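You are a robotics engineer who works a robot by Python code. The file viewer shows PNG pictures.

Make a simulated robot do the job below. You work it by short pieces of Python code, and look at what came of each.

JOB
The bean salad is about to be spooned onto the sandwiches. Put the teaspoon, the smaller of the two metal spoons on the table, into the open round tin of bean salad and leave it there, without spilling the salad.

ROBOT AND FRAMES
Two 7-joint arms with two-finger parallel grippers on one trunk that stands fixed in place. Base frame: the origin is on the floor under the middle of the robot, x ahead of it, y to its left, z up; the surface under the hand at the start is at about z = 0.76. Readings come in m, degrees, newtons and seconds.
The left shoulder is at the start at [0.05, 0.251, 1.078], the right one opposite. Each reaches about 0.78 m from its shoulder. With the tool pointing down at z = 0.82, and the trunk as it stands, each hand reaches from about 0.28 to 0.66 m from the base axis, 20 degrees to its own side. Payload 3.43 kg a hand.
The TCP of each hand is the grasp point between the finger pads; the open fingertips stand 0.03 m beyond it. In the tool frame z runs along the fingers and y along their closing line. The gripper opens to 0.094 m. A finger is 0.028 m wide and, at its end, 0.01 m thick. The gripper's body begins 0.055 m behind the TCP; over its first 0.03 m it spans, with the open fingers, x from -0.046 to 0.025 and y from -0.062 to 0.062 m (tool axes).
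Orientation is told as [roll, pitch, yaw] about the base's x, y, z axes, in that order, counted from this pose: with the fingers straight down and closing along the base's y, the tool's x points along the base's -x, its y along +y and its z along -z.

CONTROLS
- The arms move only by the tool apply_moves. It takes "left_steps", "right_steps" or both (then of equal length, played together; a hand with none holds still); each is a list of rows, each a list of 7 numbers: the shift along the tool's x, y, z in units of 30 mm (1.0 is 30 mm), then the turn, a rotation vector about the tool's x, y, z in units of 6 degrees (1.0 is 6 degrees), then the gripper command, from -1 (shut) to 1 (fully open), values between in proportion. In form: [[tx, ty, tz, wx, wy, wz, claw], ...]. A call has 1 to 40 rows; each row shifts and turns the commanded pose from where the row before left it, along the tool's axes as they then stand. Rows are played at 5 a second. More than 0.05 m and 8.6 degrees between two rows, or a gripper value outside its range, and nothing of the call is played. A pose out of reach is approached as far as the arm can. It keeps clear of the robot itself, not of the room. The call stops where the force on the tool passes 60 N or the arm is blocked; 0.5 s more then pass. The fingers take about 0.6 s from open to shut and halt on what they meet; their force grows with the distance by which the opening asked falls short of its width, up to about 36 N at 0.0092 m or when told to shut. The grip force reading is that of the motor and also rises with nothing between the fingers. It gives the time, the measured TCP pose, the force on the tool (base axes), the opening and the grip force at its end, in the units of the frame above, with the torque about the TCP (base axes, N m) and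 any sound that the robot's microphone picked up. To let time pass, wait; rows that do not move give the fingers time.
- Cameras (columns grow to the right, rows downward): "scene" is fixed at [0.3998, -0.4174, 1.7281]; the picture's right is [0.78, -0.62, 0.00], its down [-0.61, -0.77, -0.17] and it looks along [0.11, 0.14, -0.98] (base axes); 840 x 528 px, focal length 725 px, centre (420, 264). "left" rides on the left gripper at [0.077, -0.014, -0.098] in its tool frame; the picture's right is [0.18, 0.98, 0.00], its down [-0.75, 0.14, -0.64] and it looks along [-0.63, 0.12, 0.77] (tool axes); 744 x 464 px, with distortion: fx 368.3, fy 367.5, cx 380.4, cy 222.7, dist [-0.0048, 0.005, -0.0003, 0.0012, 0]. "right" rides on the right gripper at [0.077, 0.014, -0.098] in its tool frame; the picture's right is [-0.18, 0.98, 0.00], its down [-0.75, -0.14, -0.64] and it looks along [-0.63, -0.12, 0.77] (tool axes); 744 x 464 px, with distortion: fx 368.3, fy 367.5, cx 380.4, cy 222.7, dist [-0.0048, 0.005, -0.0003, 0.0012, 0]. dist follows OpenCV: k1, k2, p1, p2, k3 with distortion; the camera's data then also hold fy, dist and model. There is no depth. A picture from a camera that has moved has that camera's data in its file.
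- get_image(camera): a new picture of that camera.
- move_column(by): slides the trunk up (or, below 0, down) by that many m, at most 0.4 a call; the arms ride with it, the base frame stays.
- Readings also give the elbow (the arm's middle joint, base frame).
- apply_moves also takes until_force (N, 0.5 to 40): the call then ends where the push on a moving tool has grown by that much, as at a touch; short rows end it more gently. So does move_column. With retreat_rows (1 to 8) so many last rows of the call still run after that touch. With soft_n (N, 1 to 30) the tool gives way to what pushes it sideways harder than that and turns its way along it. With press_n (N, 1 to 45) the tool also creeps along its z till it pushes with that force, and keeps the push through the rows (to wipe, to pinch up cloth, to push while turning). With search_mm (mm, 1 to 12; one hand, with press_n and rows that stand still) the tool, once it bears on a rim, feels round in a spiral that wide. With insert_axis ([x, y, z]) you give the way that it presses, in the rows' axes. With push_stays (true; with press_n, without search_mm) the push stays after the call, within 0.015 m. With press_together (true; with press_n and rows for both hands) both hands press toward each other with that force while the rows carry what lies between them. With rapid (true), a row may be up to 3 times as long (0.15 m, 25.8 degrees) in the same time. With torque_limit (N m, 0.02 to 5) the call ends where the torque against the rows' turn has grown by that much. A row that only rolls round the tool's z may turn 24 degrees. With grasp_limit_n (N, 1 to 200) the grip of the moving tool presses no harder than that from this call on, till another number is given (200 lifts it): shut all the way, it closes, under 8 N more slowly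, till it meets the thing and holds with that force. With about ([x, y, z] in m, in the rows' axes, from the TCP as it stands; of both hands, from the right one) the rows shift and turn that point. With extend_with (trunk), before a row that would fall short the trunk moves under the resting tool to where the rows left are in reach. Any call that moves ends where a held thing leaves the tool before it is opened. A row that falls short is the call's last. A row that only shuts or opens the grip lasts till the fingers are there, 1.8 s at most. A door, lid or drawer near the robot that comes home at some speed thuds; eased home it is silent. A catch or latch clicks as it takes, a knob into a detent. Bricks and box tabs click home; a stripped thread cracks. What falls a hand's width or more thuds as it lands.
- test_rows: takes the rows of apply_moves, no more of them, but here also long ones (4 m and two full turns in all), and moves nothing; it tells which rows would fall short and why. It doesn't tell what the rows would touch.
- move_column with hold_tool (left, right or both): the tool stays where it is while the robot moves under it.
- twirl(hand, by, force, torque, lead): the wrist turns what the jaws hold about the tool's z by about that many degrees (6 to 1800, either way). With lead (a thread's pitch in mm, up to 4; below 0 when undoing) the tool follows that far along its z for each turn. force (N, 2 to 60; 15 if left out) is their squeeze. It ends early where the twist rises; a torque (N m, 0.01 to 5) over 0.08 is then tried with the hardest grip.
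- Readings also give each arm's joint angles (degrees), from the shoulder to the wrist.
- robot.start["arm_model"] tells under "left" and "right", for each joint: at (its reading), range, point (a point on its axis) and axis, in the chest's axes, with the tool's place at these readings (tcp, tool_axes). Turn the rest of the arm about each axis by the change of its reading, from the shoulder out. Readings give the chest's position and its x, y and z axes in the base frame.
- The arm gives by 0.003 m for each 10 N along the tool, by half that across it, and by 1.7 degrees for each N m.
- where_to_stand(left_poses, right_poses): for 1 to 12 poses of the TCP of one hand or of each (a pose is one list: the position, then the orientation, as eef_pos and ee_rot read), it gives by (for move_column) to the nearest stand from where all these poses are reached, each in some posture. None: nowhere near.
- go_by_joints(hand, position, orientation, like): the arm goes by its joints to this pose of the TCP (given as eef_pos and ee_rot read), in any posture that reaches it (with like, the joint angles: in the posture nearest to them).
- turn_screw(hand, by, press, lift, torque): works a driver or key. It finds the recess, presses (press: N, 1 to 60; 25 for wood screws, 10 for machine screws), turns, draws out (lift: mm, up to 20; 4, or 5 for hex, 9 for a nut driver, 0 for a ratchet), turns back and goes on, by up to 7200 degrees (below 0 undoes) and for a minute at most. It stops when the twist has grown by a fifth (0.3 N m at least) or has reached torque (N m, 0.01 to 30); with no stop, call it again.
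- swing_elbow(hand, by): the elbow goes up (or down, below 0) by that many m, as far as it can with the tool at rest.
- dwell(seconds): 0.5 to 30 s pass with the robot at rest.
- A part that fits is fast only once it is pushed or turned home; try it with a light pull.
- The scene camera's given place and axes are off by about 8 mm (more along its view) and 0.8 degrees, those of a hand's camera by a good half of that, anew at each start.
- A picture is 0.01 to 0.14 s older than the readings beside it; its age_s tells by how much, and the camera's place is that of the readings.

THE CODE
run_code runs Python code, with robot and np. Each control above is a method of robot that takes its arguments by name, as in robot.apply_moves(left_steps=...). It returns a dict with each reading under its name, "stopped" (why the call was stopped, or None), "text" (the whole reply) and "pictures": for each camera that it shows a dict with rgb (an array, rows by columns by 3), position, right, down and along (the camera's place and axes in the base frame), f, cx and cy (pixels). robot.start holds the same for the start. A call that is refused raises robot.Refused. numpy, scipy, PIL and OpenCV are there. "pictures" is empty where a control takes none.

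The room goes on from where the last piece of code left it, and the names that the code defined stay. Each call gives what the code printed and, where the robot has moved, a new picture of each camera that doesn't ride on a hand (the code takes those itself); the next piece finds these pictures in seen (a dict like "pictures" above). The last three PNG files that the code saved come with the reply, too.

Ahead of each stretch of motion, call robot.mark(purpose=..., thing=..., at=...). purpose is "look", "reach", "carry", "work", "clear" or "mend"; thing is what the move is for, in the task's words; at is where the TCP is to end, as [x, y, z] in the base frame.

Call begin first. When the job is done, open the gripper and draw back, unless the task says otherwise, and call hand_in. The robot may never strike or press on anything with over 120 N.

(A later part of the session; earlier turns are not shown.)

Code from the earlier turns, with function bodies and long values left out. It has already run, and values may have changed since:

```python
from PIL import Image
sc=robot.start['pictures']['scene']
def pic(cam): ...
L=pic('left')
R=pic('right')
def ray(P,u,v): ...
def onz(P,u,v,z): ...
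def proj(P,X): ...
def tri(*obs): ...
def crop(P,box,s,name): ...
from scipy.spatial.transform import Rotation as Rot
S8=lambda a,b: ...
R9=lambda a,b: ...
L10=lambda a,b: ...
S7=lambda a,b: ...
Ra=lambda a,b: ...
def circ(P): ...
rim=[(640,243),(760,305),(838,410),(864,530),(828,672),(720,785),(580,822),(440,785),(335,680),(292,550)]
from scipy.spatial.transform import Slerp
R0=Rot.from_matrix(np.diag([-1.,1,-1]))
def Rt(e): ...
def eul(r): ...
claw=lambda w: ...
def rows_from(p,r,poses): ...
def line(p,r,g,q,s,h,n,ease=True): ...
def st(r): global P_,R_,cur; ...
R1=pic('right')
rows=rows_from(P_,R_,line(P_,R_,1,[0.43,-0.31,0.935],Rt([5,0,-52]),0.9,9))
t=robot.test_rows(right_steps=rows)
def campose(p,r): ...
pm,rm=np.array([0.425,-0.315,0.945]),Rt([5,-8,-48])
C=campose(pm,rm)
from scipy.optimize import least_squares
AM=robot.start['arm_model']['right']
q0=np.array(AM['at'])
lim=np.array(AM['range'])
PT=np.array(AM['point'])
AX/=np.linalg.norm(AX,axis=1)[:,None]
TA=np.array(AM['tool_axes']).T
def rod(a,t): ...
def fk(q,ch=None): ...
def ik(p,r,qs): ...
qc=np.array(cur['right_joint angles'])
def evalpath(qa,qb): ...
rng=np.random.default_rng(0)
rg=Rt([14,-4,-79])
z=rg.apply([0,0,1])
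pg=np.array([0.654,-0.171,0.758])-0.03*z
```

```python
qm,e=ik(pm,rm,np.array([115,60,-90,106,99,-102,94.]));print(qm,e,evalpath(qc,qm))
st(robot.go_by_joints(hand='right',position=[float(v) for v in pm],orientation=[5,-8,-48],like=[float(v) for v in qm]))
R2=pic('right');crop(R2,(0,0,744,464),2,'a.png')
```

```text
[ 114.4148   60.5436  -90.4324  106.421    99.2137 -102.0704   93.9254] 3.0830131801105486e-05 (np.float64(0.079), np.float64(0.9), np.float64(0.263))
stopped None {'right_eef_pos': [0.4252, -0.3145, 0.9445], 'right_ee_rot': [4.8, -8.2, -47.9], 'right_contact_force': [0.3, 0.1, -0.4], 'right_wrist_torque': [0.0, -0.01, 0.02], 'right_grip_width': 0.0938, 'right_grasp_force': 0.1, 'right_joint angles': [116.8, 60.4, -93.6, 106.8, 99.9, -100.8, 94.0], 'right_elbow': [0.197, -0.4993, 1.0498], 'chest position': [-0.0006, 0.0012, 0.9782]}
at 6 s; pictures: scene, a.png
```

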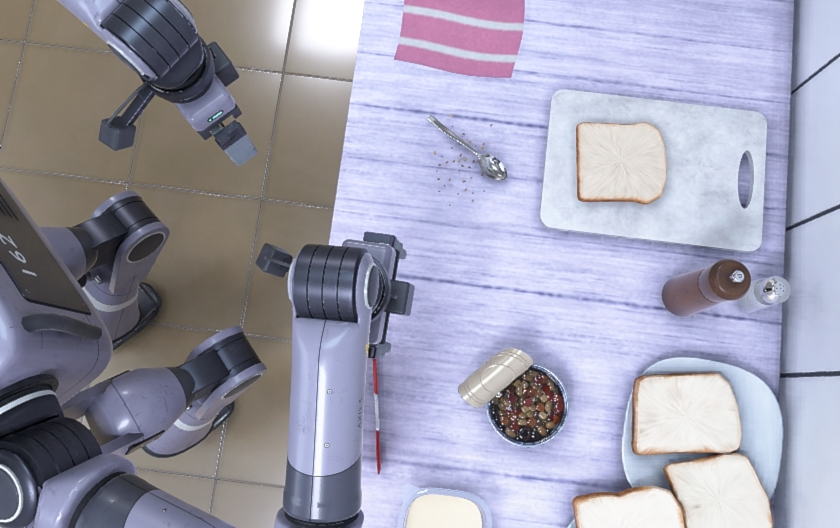

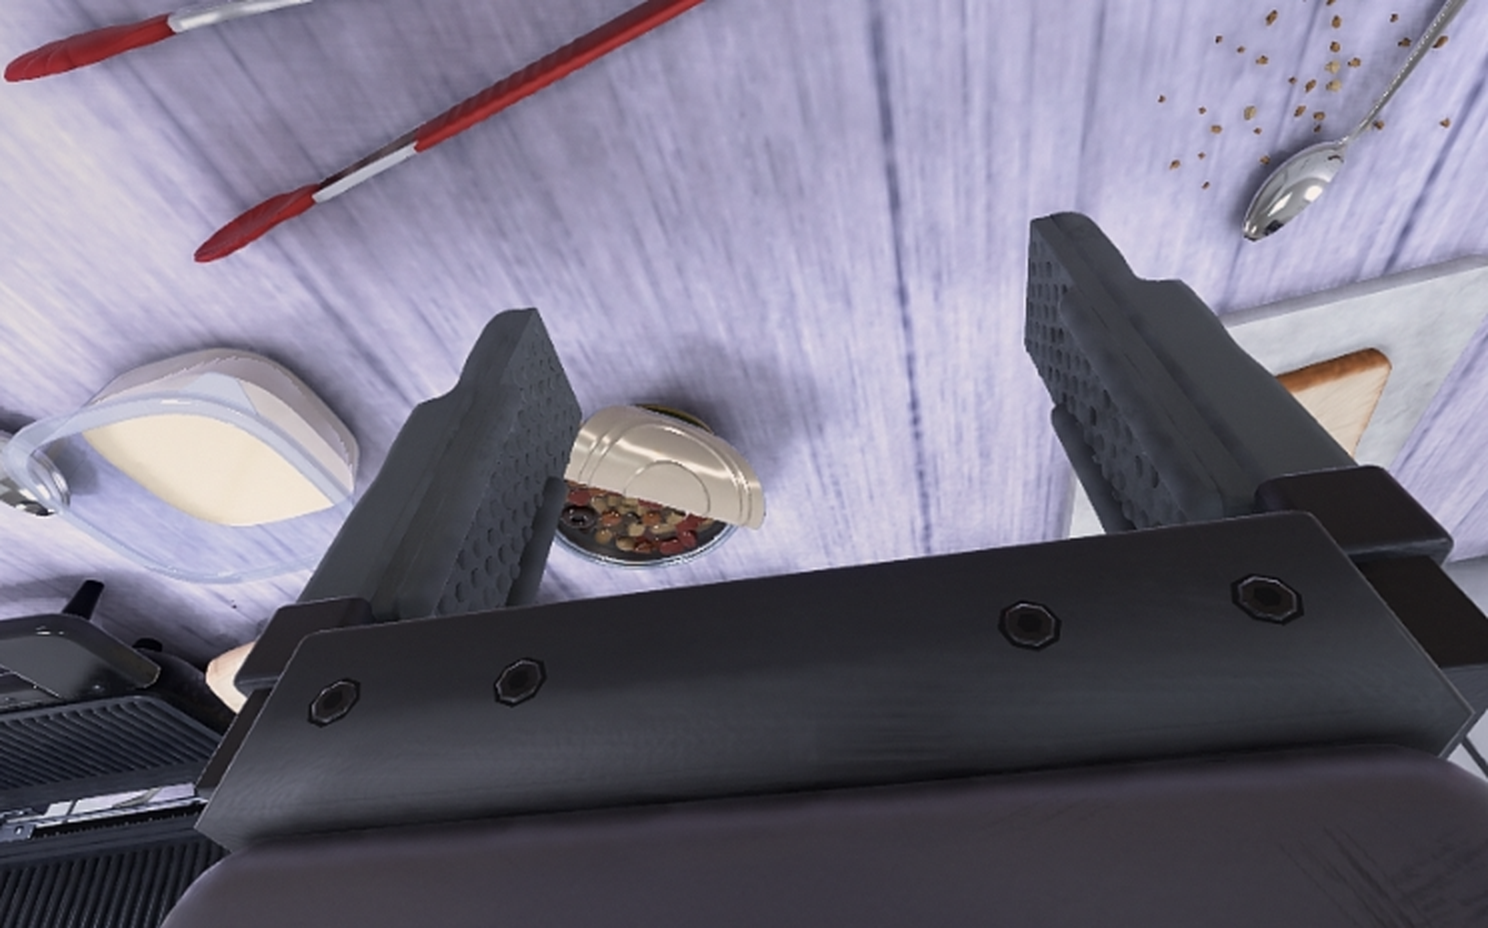

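```python
crop(R2,(564,0,744,135),7,'a.png');crop(R2,(270,190,395,295),9,'b.png');crop(R2,(0,195,70,275),9,'c.png')
for tilt in (10,11,12,13,14):
  for pit in (-5,):
    rg=Rt([tilt,pit,-79]);z=rg.apply([0,0,1]);pg=np.array([0.654,-0.171,0.755])-0.03*z
    ps=line(P_,R_,0.9,pg-0.05*z,rg,-0.2,12)+line(pg-0.05*z,rg,-0.2,pg,rg,-0.2,5)
    print(tilt,pit,robot.test_rows(right_steps=rows_from(P_,R_,ps))['text'], ik(pg,rg,qm))
```

```text
10 -5 every row is in reach (array([ 91.4913,   7.9198, -97.5312,  34.8908,  89.2695, -78.7819,
       106.192 ]), np.float64(0.0008752102951806733))
11 -5 every row is in reach (array([ 91.5978,   9.3902, -97.5251,  37.8671,  88.5888, -77.7956,
       107.7903]), np.float64(0.0007431162758702477))
12 -5 every row is in reach (array([ 91.6754,  10.7281, -97.5121,  40.5693,  87.872 , -76.8295,
       109.2633]), np.float64(0.0006437725540483811))
13 -5 every row is in reach (array([ 91.7279,  11.9639, -97.4924,  43.0596,  87.1191, -75.8824,
       110.6427]), np.float64(0.0005656920342080356))
14 -5 every row is in reach (array([ 91.757 ,  13.1178, -97.4647,  45.3791,  86.3291, -74.9541,
       111.95  ]), np.float64(0.0005023716126818327))
at 6 s; pictures: scene, a.png, b.png, c.png
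```

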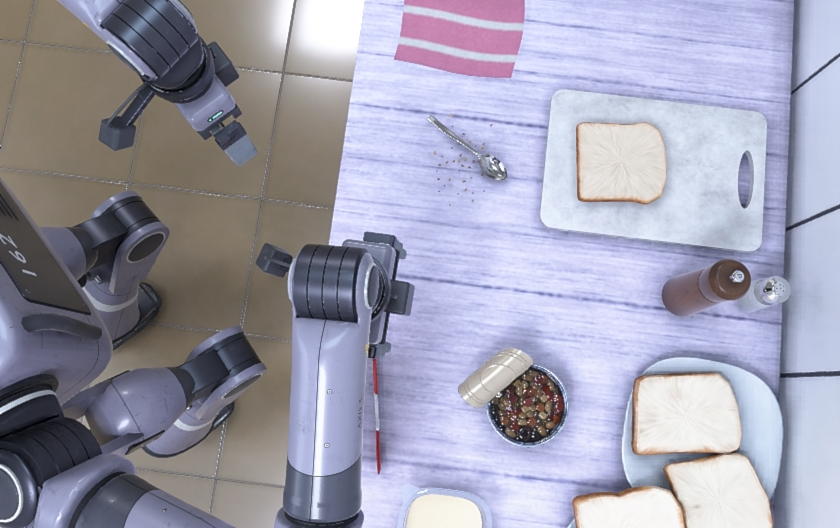

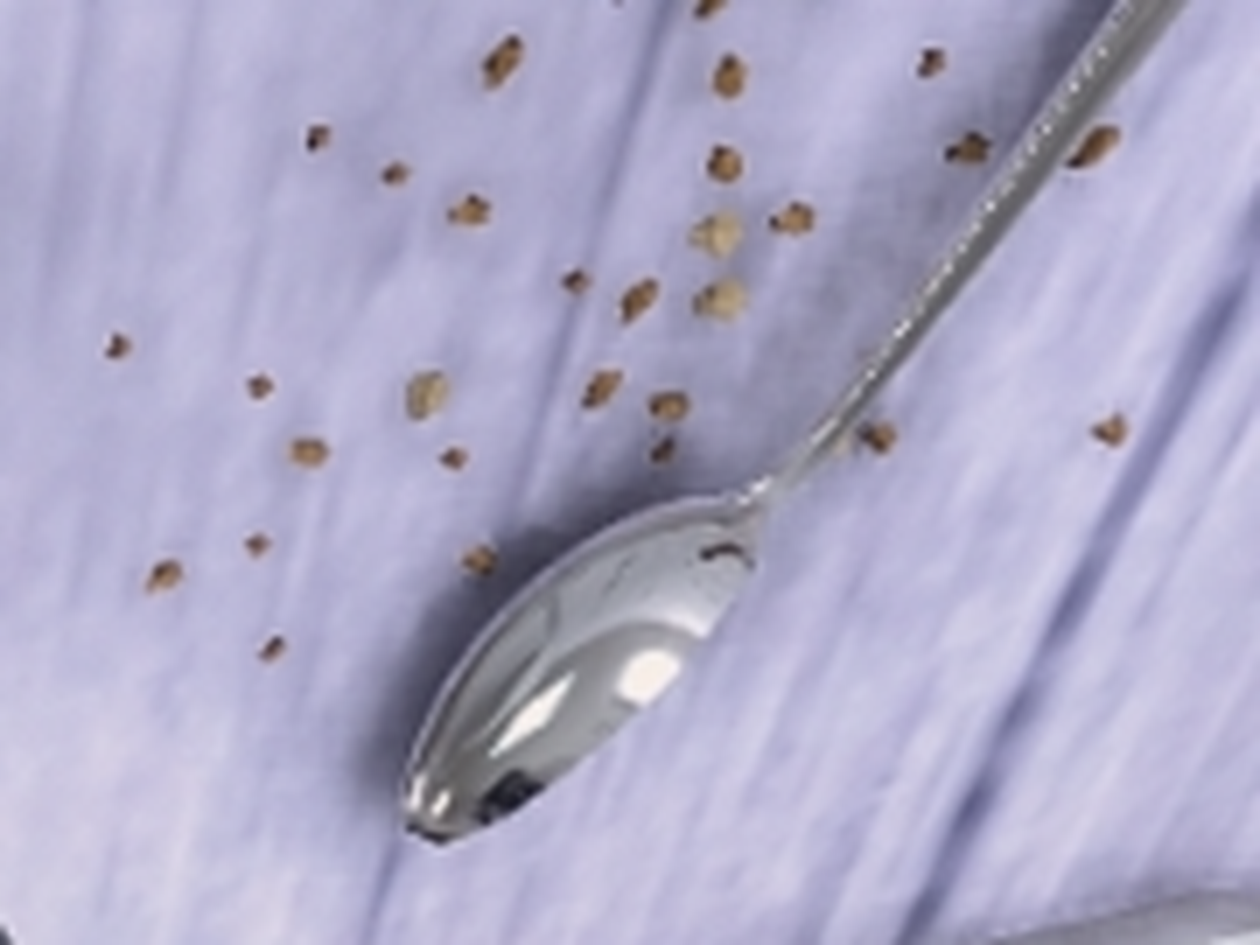

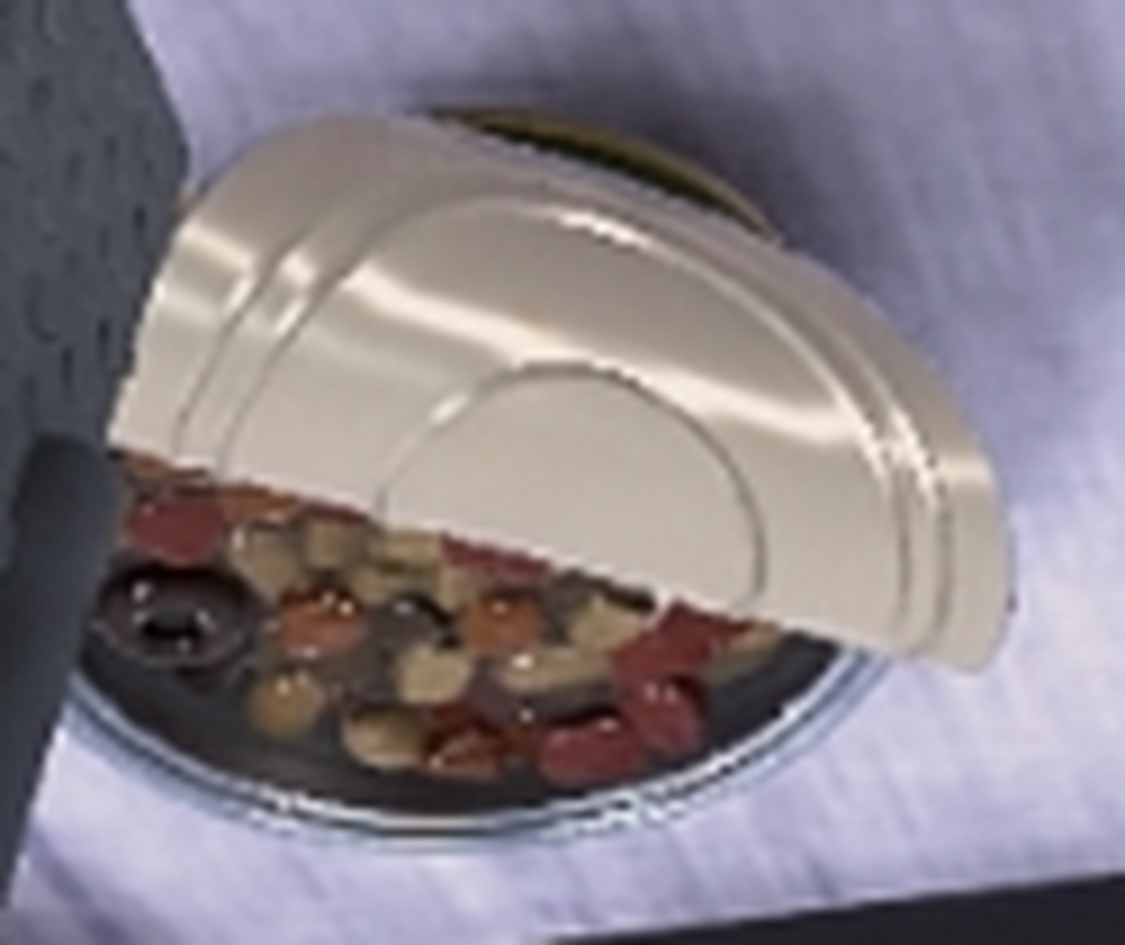

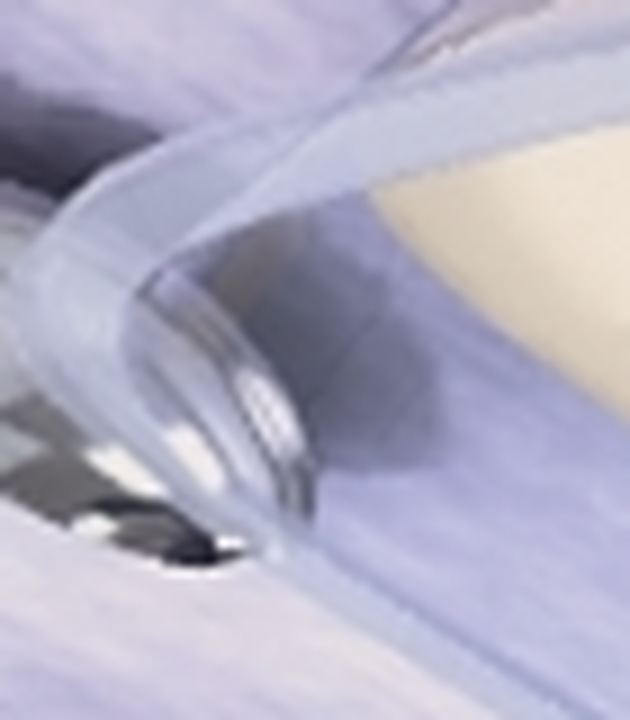

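```python
for tilt in (6,7,8,9):
    rg=Rt([tilt,-5,-79]);z=rg.apply([0,0,1]);pg=np.array([0.654,-0.168,0.755])-0.03*z
    ps=line(P_,R_,0.9,pg-0.05*z,rg,-0.2,12)+line(pg-0.05*z,rg,-0.2,pg,rg,-0.2,5)
    print(tilt,robot.test_rows(right_steps=rows_from(P_,R_,ps))['text'], ik(pg,rg,qm))
rg=Rt([9,-5,-79]);z=rg.apply([0,0,1]);pg=np.array([0.654,-0.168,0.755])-0.03*z
G=claw(0.036)
rows=rows_from(P_,R_,line(P_,R_,1,pg-0.05*z,rg,G,11))
t=robot.test_rows(right_steps=rows)['text'];print(t)
if t.startswith('every'):
    st(robot.apply_moves(right_steps=rows))
    R3=pic('right');crop(R3,(0,0,744,464),2,'a.png')
```

```text
6 every row is in reach (array([ 90.3357,  -2.9765, -97.4618,  13.2742,  91.8266, -83.0904,
        95.2706]), np.float64(0.006098288006055432))
7 every row is in reach (array([ 90.8544,   1.2732, -97.5117,  21.9625,  91.1589, -81.9294,
        99.7303]), np.float64(0.002084299775364656))
8 every row is in reach (array([ 91.1309,   3.7765, -97.5336,  27.0679,  90.56  , -80.8561,
       102.3753]), np.float64(0.0014138595078424326))
9 every row is in reach (array([ 91.3262,   5.7462, -97.5438,  31.0767,  89.9418, -79.8202,
       104.4746]), np.float64(0.0010927512098937579))
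every row is in reach
stopped None {'right_eef_pos': [0.64, -0.1646, 0.8351], 'right_ee_rot': [8.8, -4.5, -78.9], 'right_contact_force': [0.3, 0.4, -0.5], 'right_wrist_torque': [-0.02, 0.04, -0.02], 'right_grip_width': 0.036, 'right_grasp_force': 0.2, 'right_joint angles': [96.5, 8.0, -96.7, 36.3, 91.6, -84.7, 106.8], 'right_elbow': [0.3448, -0.2756, 1.0076], "right joints allow a turn about the tool's z of": [60.0, -280.0], 'chest position': [-0.0003, 0.0001, 0.9787]}
at 9 s; pictures: scene, a.png
```

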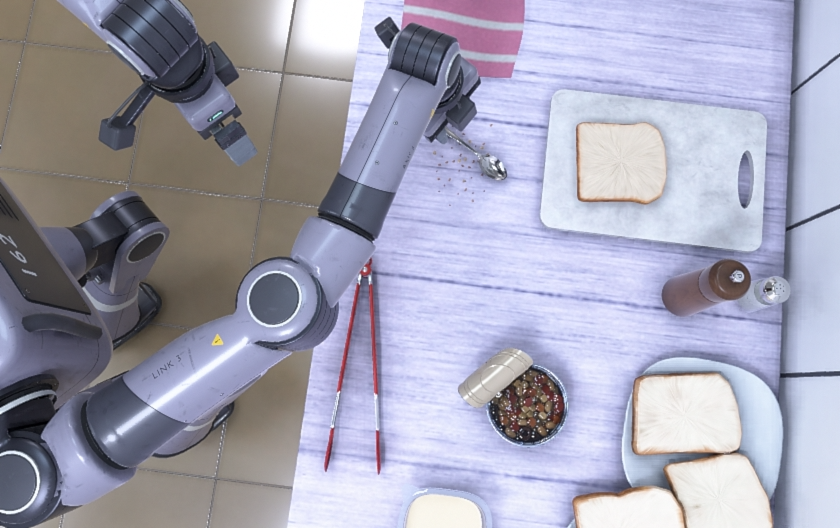

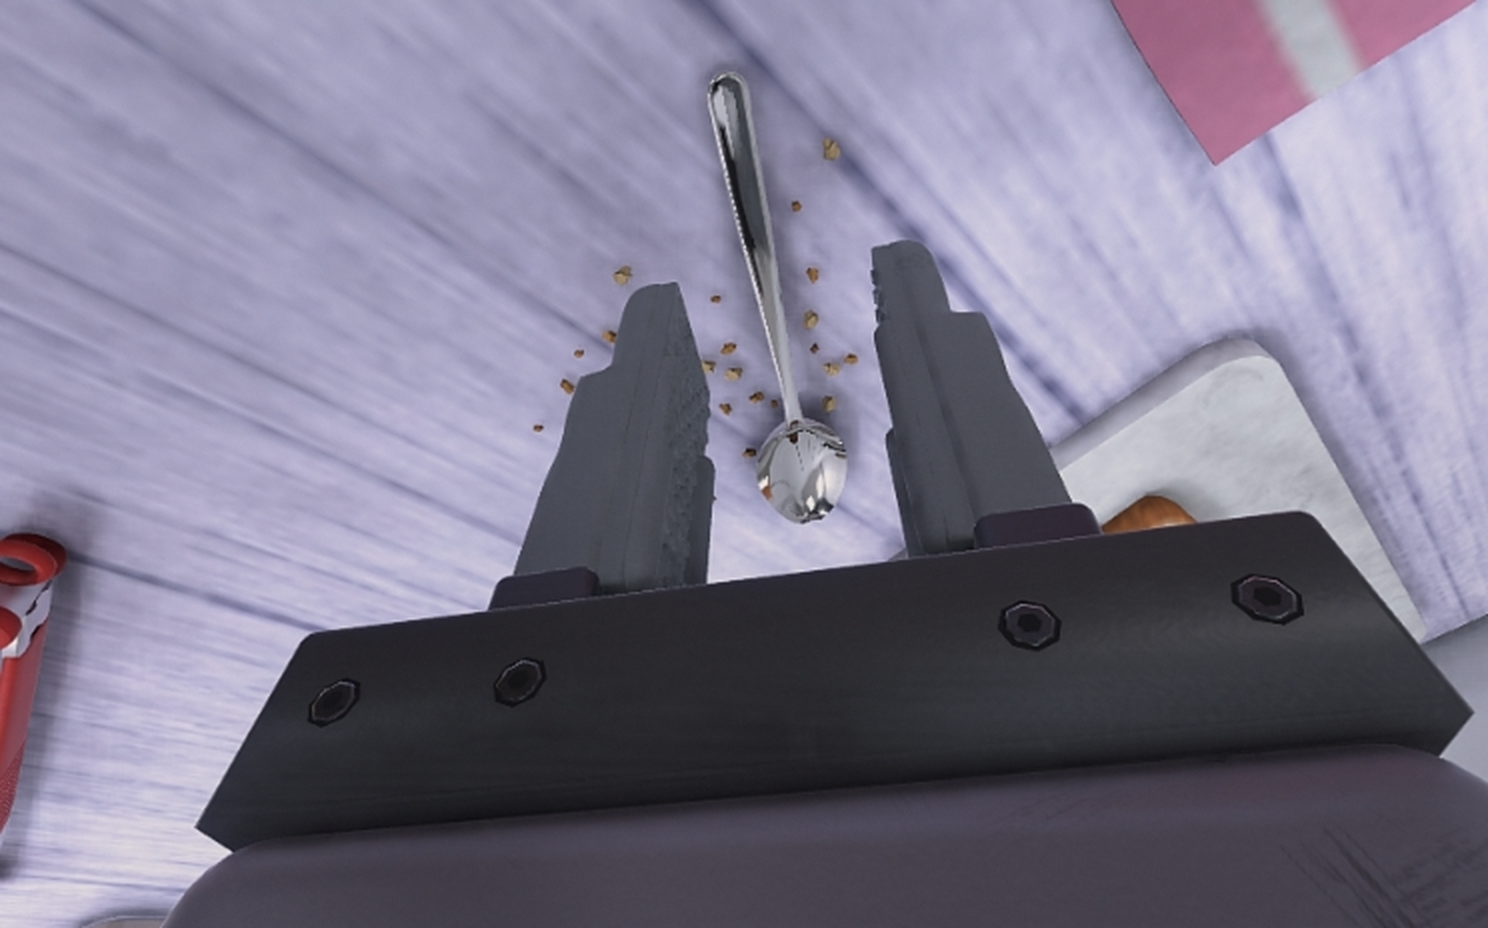

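```python
crop(R3,(290,25,470,270),5,'a.png');crop(R3,(300,105,480,225),8,'b.png')
```

```text
at 9 s; pictures: a.png, b.png
```

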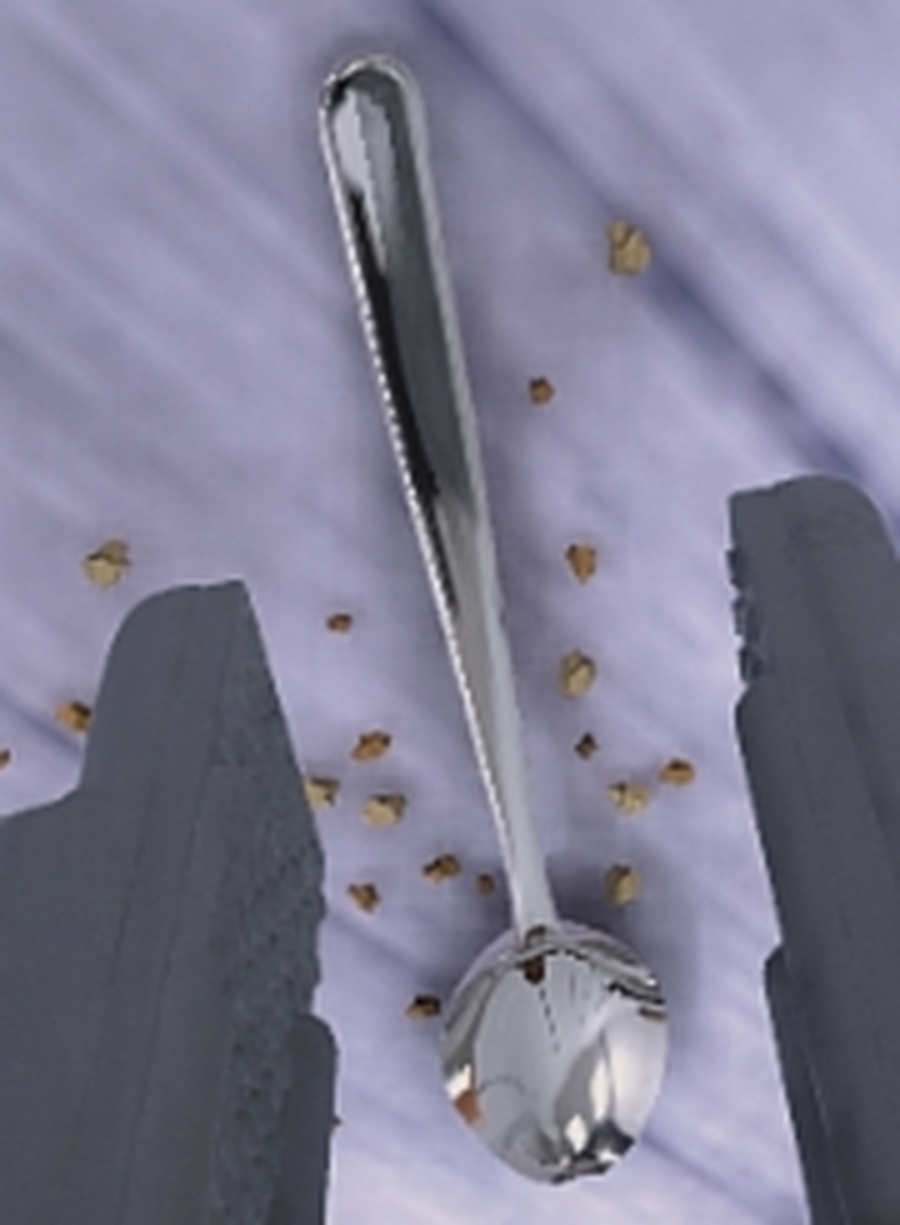

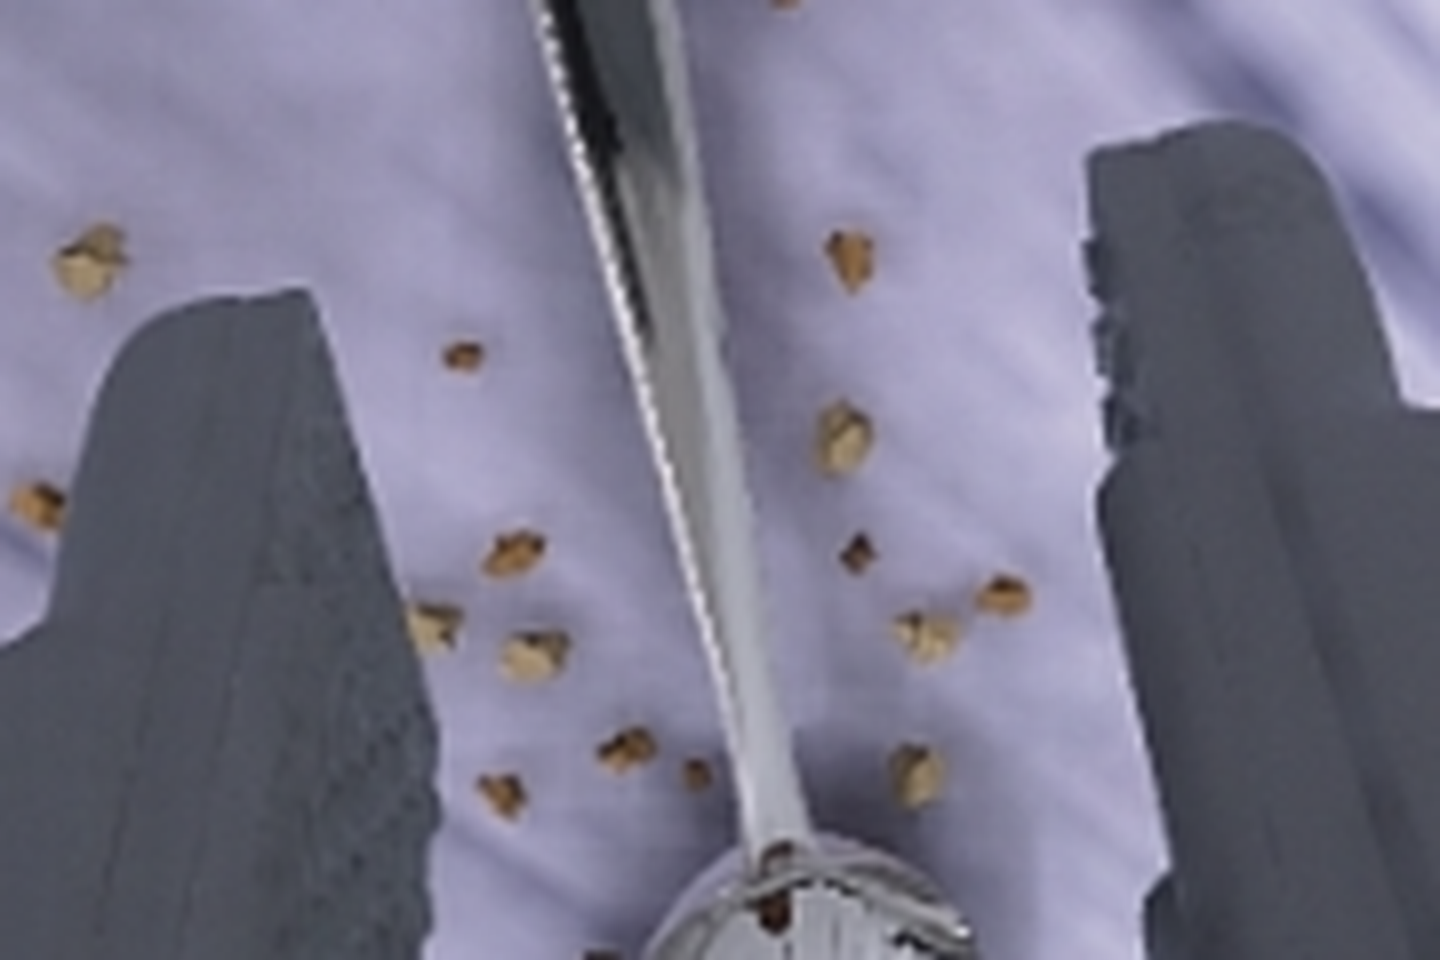

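```python
cams=dict(S=sc,R=R,R1=R1,R2=R2,R3=R3,L=L)
s8=lambda a,b:('S',410+a/8,90+b/8); s7=lambda a,b:('S',445+a/7,330+b/7); s2=lambda a,b:('S',a/2,b/2)
r9=lambda a,b:('R',465+a/9,215+b/9); r2=lambda a,b:('R2',564+a/7,b/7); r2t=lambda a,b:('R2',270+a/9,190+b/9)
r3=lambda a,b:('R3',290+a/5,25+b/5); l10=lambda a,b:('L',225+a/10,170+b/10)
crumbs=[[s8(320,922),r9(226,57),r2(118,347)],[s8(502,887),r9(138,206),r2(164,576)],[s8(594,808),r9(145,299),r2(272,649)],
[s8(503,825),r9(190,230),r2(258,545)],[s8(232,811),r9(390,37),r2(318,137),('R3',269,214)],[s8(230,712),r9(483,75),('R3',283.5,193)],
[s8(317,717),r9(412,138),r2(470,211)],[s8(476,617),r9(387,289),r2(602,389),r3(364,897)],[s8(335,463),r9(623,247),r2(931,62),r3(340,623)],
[s8(428,352),r2(1093,147),r3(581,562)],[s8(405,521),r9(522,277),r2(794,218),r3(372,746)],[s8(590,430),r9(465,432),r2(878,437),r3(677,772)],
[s8(510,572),r9(403,326),r2(669,405),r3(441,868)],[s8(577,678),r9(268,342),r2(480,560),r3(423,1007)],
[s8(323,205),l10(362,455),r3(628,249)],[s8(339,289),l10(265,393),r3(541,390)],[s8(196,502),r3(106,564)],[s8(650,282),r2(1110,430)]]
others=dict(olive=[s7(558,722),r2t(177,617)],carrot1=[s7(606,645),r2t(318,622)],carrot2=[s7(664,543),r2t(500,622)],corn=[s7(683,600),r2t(435,672)],bean=[s7(682,705),r2t(288,700)],bean2=[s7(738,667),r2t(385,735)],
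tongring=[s2(732,522),('R',499,135),('L',154,33)],tongtip=[s2(758,947),('R',251,30),('R1',213,62),('R2',97.5,129)],towel=[s2(1022,155),('R3',608,82.5)],
end=[s8(150,211),l10(494,337),r3(365,57)],tip=[s8(762,705),r9(130,482),r2(420,835),r3(572,1182)],neck=[s8(556,535),r2(752,503),r3(535,925)])
pts=crumbs+list(others.values())
def camM(P): return np.array([P['right'],P['down'],P['along']]).T
def adj(P,d,e=np.zeros(6)):
    M=camM(P);M2=Rot.from_rotvec(e[3:]).as_matrix()@M@Rot.from_rotvec(d[3:]).as_matrix();Q=dict(P)
    Q['position']=P['position']+M@d[:3]+e[:3];Q['right'],Q['down'],Q['along']=M2.T;return Q
def nrm(c,u,v):
    P=cams[c];d=np.linalg.solve(camM(P),ray(P,u,v)[1]);return d[:2]/d[2]
obs=[(i,c,nrm(c,u,v)) for i,o in enumerate(pts) for c,u,v in o]
X0=np.array([tri(*[(cams[c],u,v) for c,u,v in o])[0] for o in pts])
# camera in tool frame
Tc=dict(R3);Tc['position']=R_.inv().apply(R3['position']-P_)
for k in ('right','down','along'):Tc[k]=R_.inv().apply(R3[k])
print({k:Tc[k] for k in ('position','right','down','along')})
fobs=[(-0.018,nrm('R3',300+309/8,105+288/8)),(0.018,nrm('R3',300+1087/8,105+153/8)),(-0.0469,nrm('R3',268,154)),(0.0469,nrm('R3',515,110))]
def unpack(x):
    e=x[18:42].reshape(4,6)
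    return dict(S=adj(sc,x[:6]),L=adj(L,x[12:18]),R=adj(R,x[6:12],e[0]),R1=adj(R1,x[6:12],e[1]),R2=adj(R2,x[6:12],e[2]),R3=adj(R3,x[6:12],e[3]))
def res(x):
    C=unpack(x);X=x[46:].reshape(-1,3);o=[]
    for i,c,n in obs:
        d=camM(C[c]).T@(X[i]-C[c]['position']);o+=list((d[:2]/d[2]-n)*C[c]['f']/(0.35 if i<len(crumbs) else 1.0))
    T=adj(Tc,x[6:12])
    for y,n in fobs:
        d=camM(T).T@(np.array([x[43],y+np.sign(y)*x[45],x[44]])-T['position']);o+=list((d[:2]/d[2]-n)*368/0.7)
    o+=[(x[43]-0.012)/0.003,(x[44]-0.029)/0.002,x[45]/0.001]
    o+=list((X[:len(crumbs),2]-x[42])/0.0005)
    o+=list(x[:3]/0.007)+list(x[3:6]/0.01)+list(x[6:9]/0.003)+list(x[9:12]/0.006)+list(x[12:15]/0.003)+list(x[15:18]/0.006)
    o+=list((x[18:42].reshape(4,6)/([0.0007]*3+[0.002]*3)).ravel())
    return np.array(o)
x0=np.r_[np.zeros(42),0.755,0.012,0.03,0,X0.ravel()]
sol=least_squares(res,x0,loss='soft_l1',x_scale=0.001);x=sol.x;print(sol.cost,x[:18].reshape(3,6),x[18:42].reshape(4,6),x[42:46])
C=unpack(x);X=x[46:].reshape(-1,3);dR=x[6:12].copy();dS=x[:6].copy()
for k,p in zip(others,X[len(crumbs):]):print(k,p)
Z=dict(zip(others,X[len(crumbs):]))
```

```text
{'position': array([ 0.0777,  0.0156, -0.0961]), 'right': array([-0.1834,  0.983 ,  0.0011]), 'down': array([-0.7529, -0.1398, -0.6431]), 'along': array([-0.632 , -0.1188,  0.7658])}
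13.036553397436817 [[ 0.0003 -0.001   0.0043 -0.006  -0.0021 -0.0083]
 [-0.0051  0.0039  0.0007  0.0048 -0.004   0.0037]
 [ 0.      0.0006 -0.0044 -0.0014 -0.0013 -0.0012]] [[-0.0001 -0.0001 -0.0003 -0.0002  0.0014 -0.0003]
 [ 0.0001  0.0002 -0.0001  0.0004 -0.0002  0.0002]
 [-0.0001 -0.0002  0.0002 -0.0002 -0.0002 -0.0011]
 [ 0.0001  0.0001  0.     -0.0001 -0.0001  0.0009]] [0.7602 0.013  0.0309 0.0006]
olive [ 0.4691 -0.5423  0.7899]
carrot1 [ 0.4843 -0.5373  0.7893]
carrot2 [ 0.5041 -0.53    0.7883]
corn [ 0.5002 -0.5396  0.7902]
bean [ 0.4881 -0.5541  0.788 ]
bean2 [ 0.5007 -0.5549  0.789 ]
tongring [ 0.4471 -0.2412  0.7715]
tongtip [ 0.2925 -0.4696  0.7785]
towel [ 0.766  -0.157   0.7609]
end [ 0.6397 -0.131   0.7612]
tip [ 0.6639 -0.2671  0.7705]
neck [ 0.6568 -0.2219  0.7703]
at 9 s; pictures: none, as the robot has not moved
```

```python
E=Z['end'];ax=Z['tip']-E;ax[2]=0;Ls=np.linalg.norm(ax);ax/=Ls;nn=np.array([-ax[1],ax[0],0]);print(Ls,np.degrees(np.arctan2(ax[1],ax[0])),(Z['neck']-E)@nn)
def onplane(o):
    p,d=ray(C[o[0]],o[1],o[2]);X=p+d*((E-p)@nn)/(d@nn);return np.array([(X-E)@ax,X[2]-0.7597])
for o in [r2(1152,0),r2(1070,120),r2(990,230),r2(910,335),r2(830,435),r2(790,475),r9(700,310),r9(600,355),r9(500,395),l10(230,338),l10(300,335),l10(380,332),l10(450,335)]: print(o[0],onplane(o))
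for (a,b,h) in [((320,110),(422,95),.003),((368,340),(462,325),.007),((410,500),(490,485),.009),((455,660),(515,650),.011),((492,810),(537,803),.013)]:
    p=onz(C['R3'],*r3(*a)[1:],0.76+h);q=onz(C['R3'],*r3(*b)[1:],0.76+h);print('s',round((p-E)@ax,4),'edges',round((p-E)@nn,4),round((q-E)@nn,4))
for z in (0.79,0.795,0.80,0.805):
    c,r=circ([onz(C['S'],*s7(*p)[1:],z) for p in rim]); print(z,c,r,np.array([np.linalg.norm(onz(C['R'],*Ra(*p)[1:],z)[:2]-c) for p in [(260,820),(380,803),(480,760),(235,235),(350,280)]]),np.array([np.linalg.norm(onz(C['R2'],*r2t(*p)[1:],z)[:2]-c) for p in [(70,715),(240,820),(450,853),(680,815),(885,665)]]))
print('base',np.array([np.linalg.norm(onz(C['R2'],*r2t(*p)[1:],0.76)[:2]-c) for p in [(450,108),(600,130),(760,220)]]))
T=lambda *o:tri(*[(C[c],u,v) for c,u,v in o])
ra=lambda a,b:('R',255+a/9,155+b/9)
print(T(s7(92,420),ra(580,232),r2t(250,150)),T(s7(615,220),ra(550,850),r2t(975,672)),T(s7(230,545),ra(295,305),r2t(105,450)))
for p in [(290,515),(450,380),(605,245)]:print(onz(C['S'],*s7(*p)[1:],0.815))
```

```text
0.13825949473991278 -79.91388218651775 0.0008952127241553124
R2 [0.0418 0.0045]
R2 [0.0526 0.0075]
R2 [0.063 0.01 ]
R2 [0.0735 0.012 ]
R2 [0.0842 0.0137]
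R2 [0.0889 0.0135]
R [0.0444 0.0054]
R [0.0614 0.0096]
R [0.0782 0.0128]
L [0.0349 0.0024]
L [0.0258 0.0016]
L [0.0153 0.0007]
L [0.0059 0.0012]
s 0.0028 edges -0.0046 0.0041
s 0.0215 edges -0.0046 0.004
s 0.0369 edges -0.0038 0.004
s 0.0542 edges -0.0025 0.0036
s 0.0723 edges -0.0017 0.0031
0.79 [ 0.4934 -0.5175] 0.05198908904993541 [0.0571 0.0562 0.0557 0.0493 0.0485] [0.0549 0.0594 0.0613 0.0606 0.0559]
0.795 [ 0.4929 -0.517 ] 0.051710771488463037 [0.053  0.0527 0.0531 0.0522 0.0513] [0.0508 0.0533 0.0545 0.0546 0.0529]
0.8 [ 0.4924 -0.5165] 0.05143245392699438 [0.0489 0.0493 0.0507 0.0551 0.0542] [0.0471 0.0473 0.0478 0.0488 0.0505]
0.805 [ 0.4919 -0.5159] 0.051154136365521914 [0.0448 0.046  0.0486 0.0579 0.0571] [0.044  0.0415 0.0411 0.0433 0.0487]
base [0.0388 0.0391 0.041 ]
(array([ 0.4377, -0.4451,  0.8179]), [np.float64(0.003999397841626529), np.float64(0.0029790351112723994), np.float64(0.0012042322165807416)]) (array([ 0.5304, -0.4752,  0.8257]), [np.float64(0.0028136140679150905), np.float64(0.001489651279108685), np.float64(0.0013825560004558618)]) (array([ 0.4398, -0.4788,  0.8244]), [np.float64(0.0007279481351663311), np.float64(0.00099251318392387), np.float64(0.000846082162819729)])
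[ 0.4523 -0.4825  0.815 ]
[ 0.4893 -0.4817  0.815 ]
[ 0.5259 -0.4803  0.815 ]
at 9 s; pictures: none, as the robot has not moved
```

```python
rg=Rt([6,-3,-79.9]);z=rg.apply([0,0,1])
tipc=E+0.049*ax+0.0008*nn;tipc[2]=0.7622
pg=tipc-0.031*z;print(pg)
G2=claw(0.022)
ps=line(P_,R_,G,pg-0.008*z,rg,G2,8,False)+line(pg-0.008*z,rg,G2,pg,rg,G2,6,False)
rows=rows_from(P_,R_,ps);t=robot.test_rows(right_steps=rows)['text'];print(t)
if t.startswith('every'):
    robot.mark(purpose='reach',thing='teaspoon',at=[float(v) for v in pg])
    r=robot.apply_moves(right_steps=rows,until_force=3);st(r)
    R4=pic('right');crop(R4,(222,0,522,320),4,'a.png')
```

```text
[ 0.6456 -0.178   0.793 ]
every row is in reach
stopped None {'right_eef_pos': [0.6465, -0.1778, 0.7942], 'right_ee_rot': [6.3, -3.0, -80.0], 'right_contact_force': [0.4, 0.2, -0.3], 'right_wrist_torque': [-0.03, 0.03, -0.03], 'right_grip_width': 0.022, 'right_grasp_force': 0.0, 'right_joint angles': [91.7, 5.4, -95.7, 27.2, 91.4, -83.4, 101.8], 'right_elbow': [0.3487, -0.2588, 0.984], "right joints allow a turn about the tool's z of": [70.0, -270.0], 'chest position': [-0.0003, 0.0001, 0.9787]}
at 12 s; pictures: scene, a.png
```

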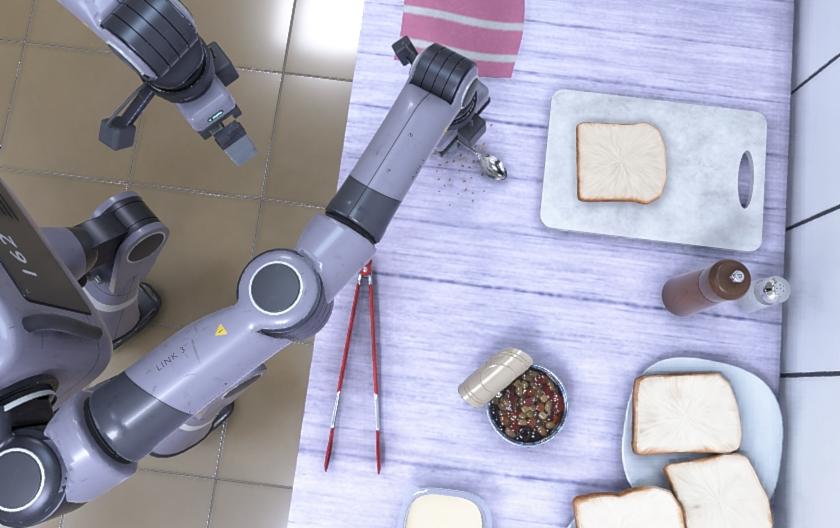

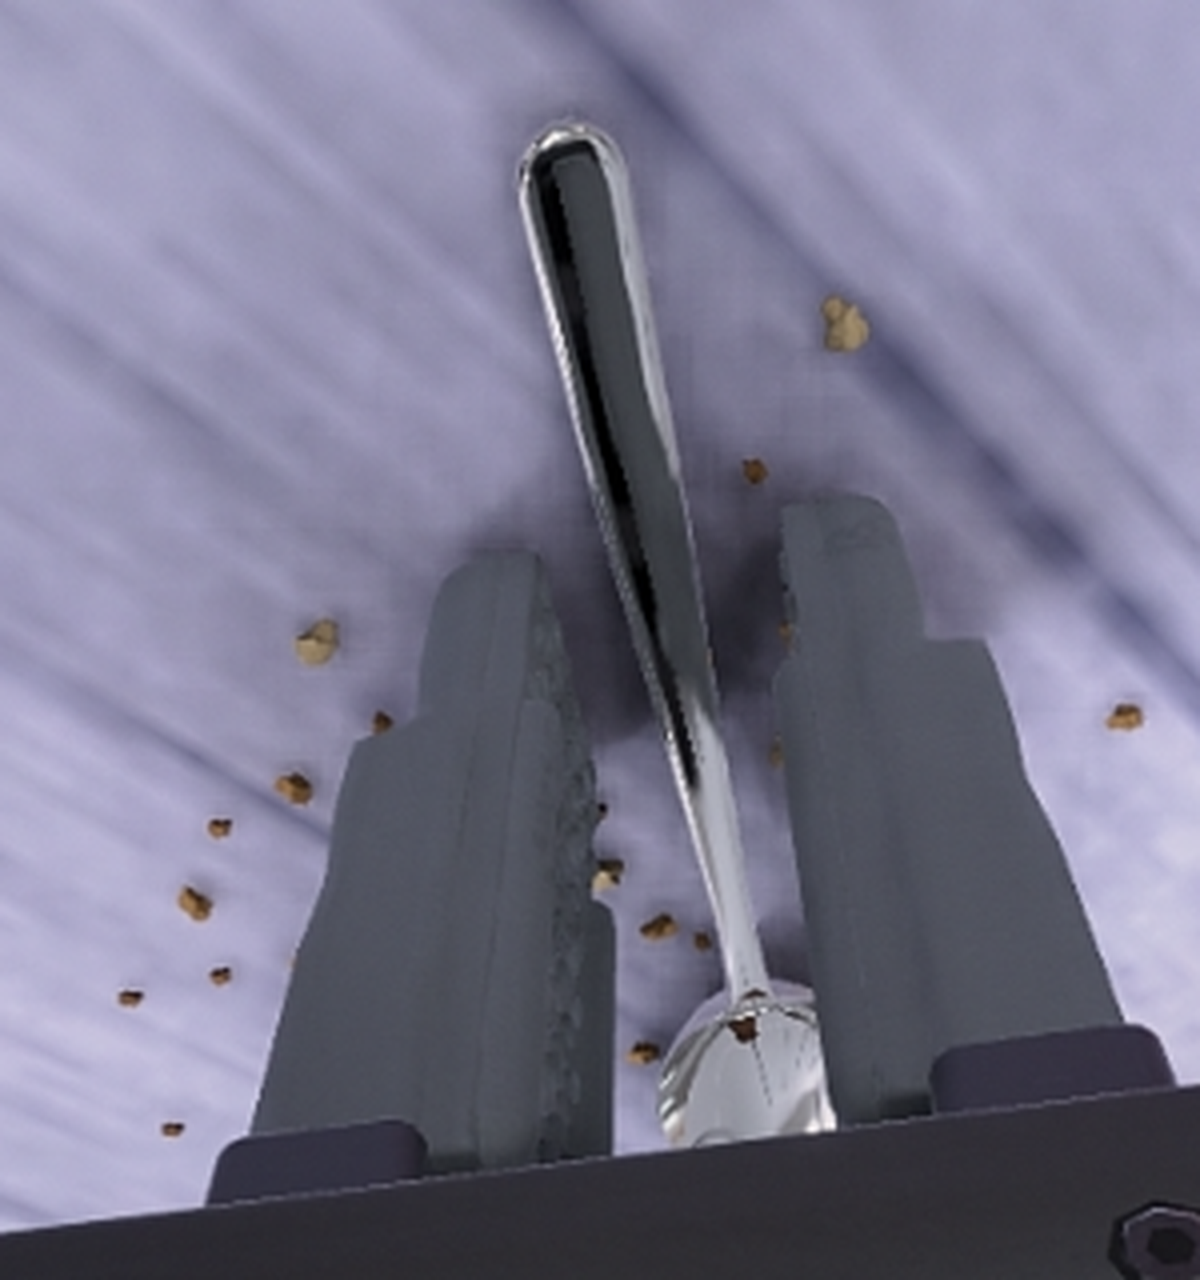

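```python
rows=rows_from(P_,R_,line(P_,R_,G2,P_+[-0.0008,0,-0.0045],R_,G2,7,False))
r=robot.apply_moves(right_steps=rows,until_force=2);st(r);print(r['text'])
```

```text
stopped stopped in row 4 (right hand): the force on the tool changed by as much as was asked; the commanded pose now lies on the row's line, as far along as the tool got {'right_eef_pos': [0.6462, -0.1772, 0.793], 'right_ee_rot': [6.3, -3.0, -80.0], 'right_contact_force': [-0.4, -0.5, 0.0], 'right_wrist_torque': [-0.01, 0.05, 0.0], 'right_grip_width': 0.022, 'right_grasp_force': 0.1, 'right_joint angles': [91.6, 5.5, -95.5, 27.4, 91.3, -83.4, 101.9], 'right_elbow': [0.3492, -0.2619, 0.9834], "right joints allow a turn about the tool's z of": [70.0, -270.0], 'chest position': [-0.0003, 0.0001, 0.9787]}
clock: 13.4
left_eef_pos: [0.4027, -0.0323, 0.9489]
left_ee_rot: [0.1, 0.0, 0.1]
left_contact_force: [-0.2, 0.4, 0.2]
left_wrist_torque: [0.0, 0.0, 0.01]
left_grip_width: 0.0942
left_grasp_force: 0.0
left_joint angles: [112.2, 2.0, -87.0, 78.0, -68.9, 98.0, -101.9]
left_elbow: [0.3261, 0.2441, 1.0936]
right_eef_pos: [0.6462, -0.1772, 0.793]
right_ee_rot: [6.3, -3.0, -80.0]
right_contact_force: [-0.4, -0.5, 0.0]
right_wrist_torque: [-0.01, 0.05, 0.0]
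right_grip_width: 0.022
right_grasp_force: 0.1
right_joint angles: [91.6, 5.5, -95.5, 27.4, 91.3, -83.4, 101.9]
right_elbow: [0.3492, -0.2619, 0.9834]
right joints allow a turn about the tool's z of: [70.0, -270.0]
trunk travel left (down, up): [-0.194, 0.238]
chest position: [-0.0003, 0.0001, 0.9787]
chest axes: [[1.0, 0.0, 0.0001], [0.0, 1.0, 0.0], [-0.0001, 0.0, 1.0]]
stopped in row 4 (right hand): the force on the tool changed by as much as was asked; the commanded pose now lies on the row's line, as far along as the tool got
at 13 s; pictures: scene
```

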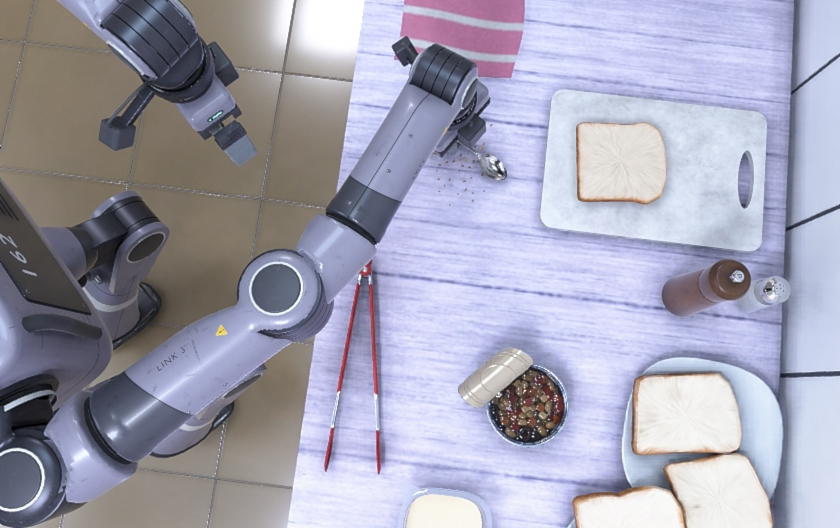

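```python
rows=[[0,0,0.01,0,0,0,claw(0.014)],[0,0,0.015,0,0,0,claw(0.007)],[0,0,0,0,0,0,-1],[0,0,0,0,0,0,-1]]
r=robot.apply_moves(right_steps=rows,grasp_limit_n=25);st(r)
R5=pic('right');crop(R5,(222,0,522,320),4,'a.png');crop(pic('scene'),(410,90,530,210),8,'b.png')
Pg,Rg=P_.copy(),R_
```

```text
stopped None {'right_eef_pos': [0.6464, -0.1764, 0.7916], 'right_ee_rot': [6.2, -3.0, -80.0], 'right_contact_force': [0.1, 0.2, 0.4], 'right_mean force': [-0.43, -0.4, -0.03], 'right_wrist_torque': [0.02, 0.0, -0.01], 'right_grip_width': 0.0066, 'right_grasp_force': 25.1, 'right_joint angles': [91.4, 4.7, -95.5, 25.7, 91.3, -83.4, 101.0], 'right_elbow': [0.3484, -0.2508, 0.9867], "right joints allow a turn about the tool's z of": [70.0, -270.0], 'chest position': [-0.0003, 0.0001, 0.9787]}
at 15 s; pictures: scene, a.png, b.png
```

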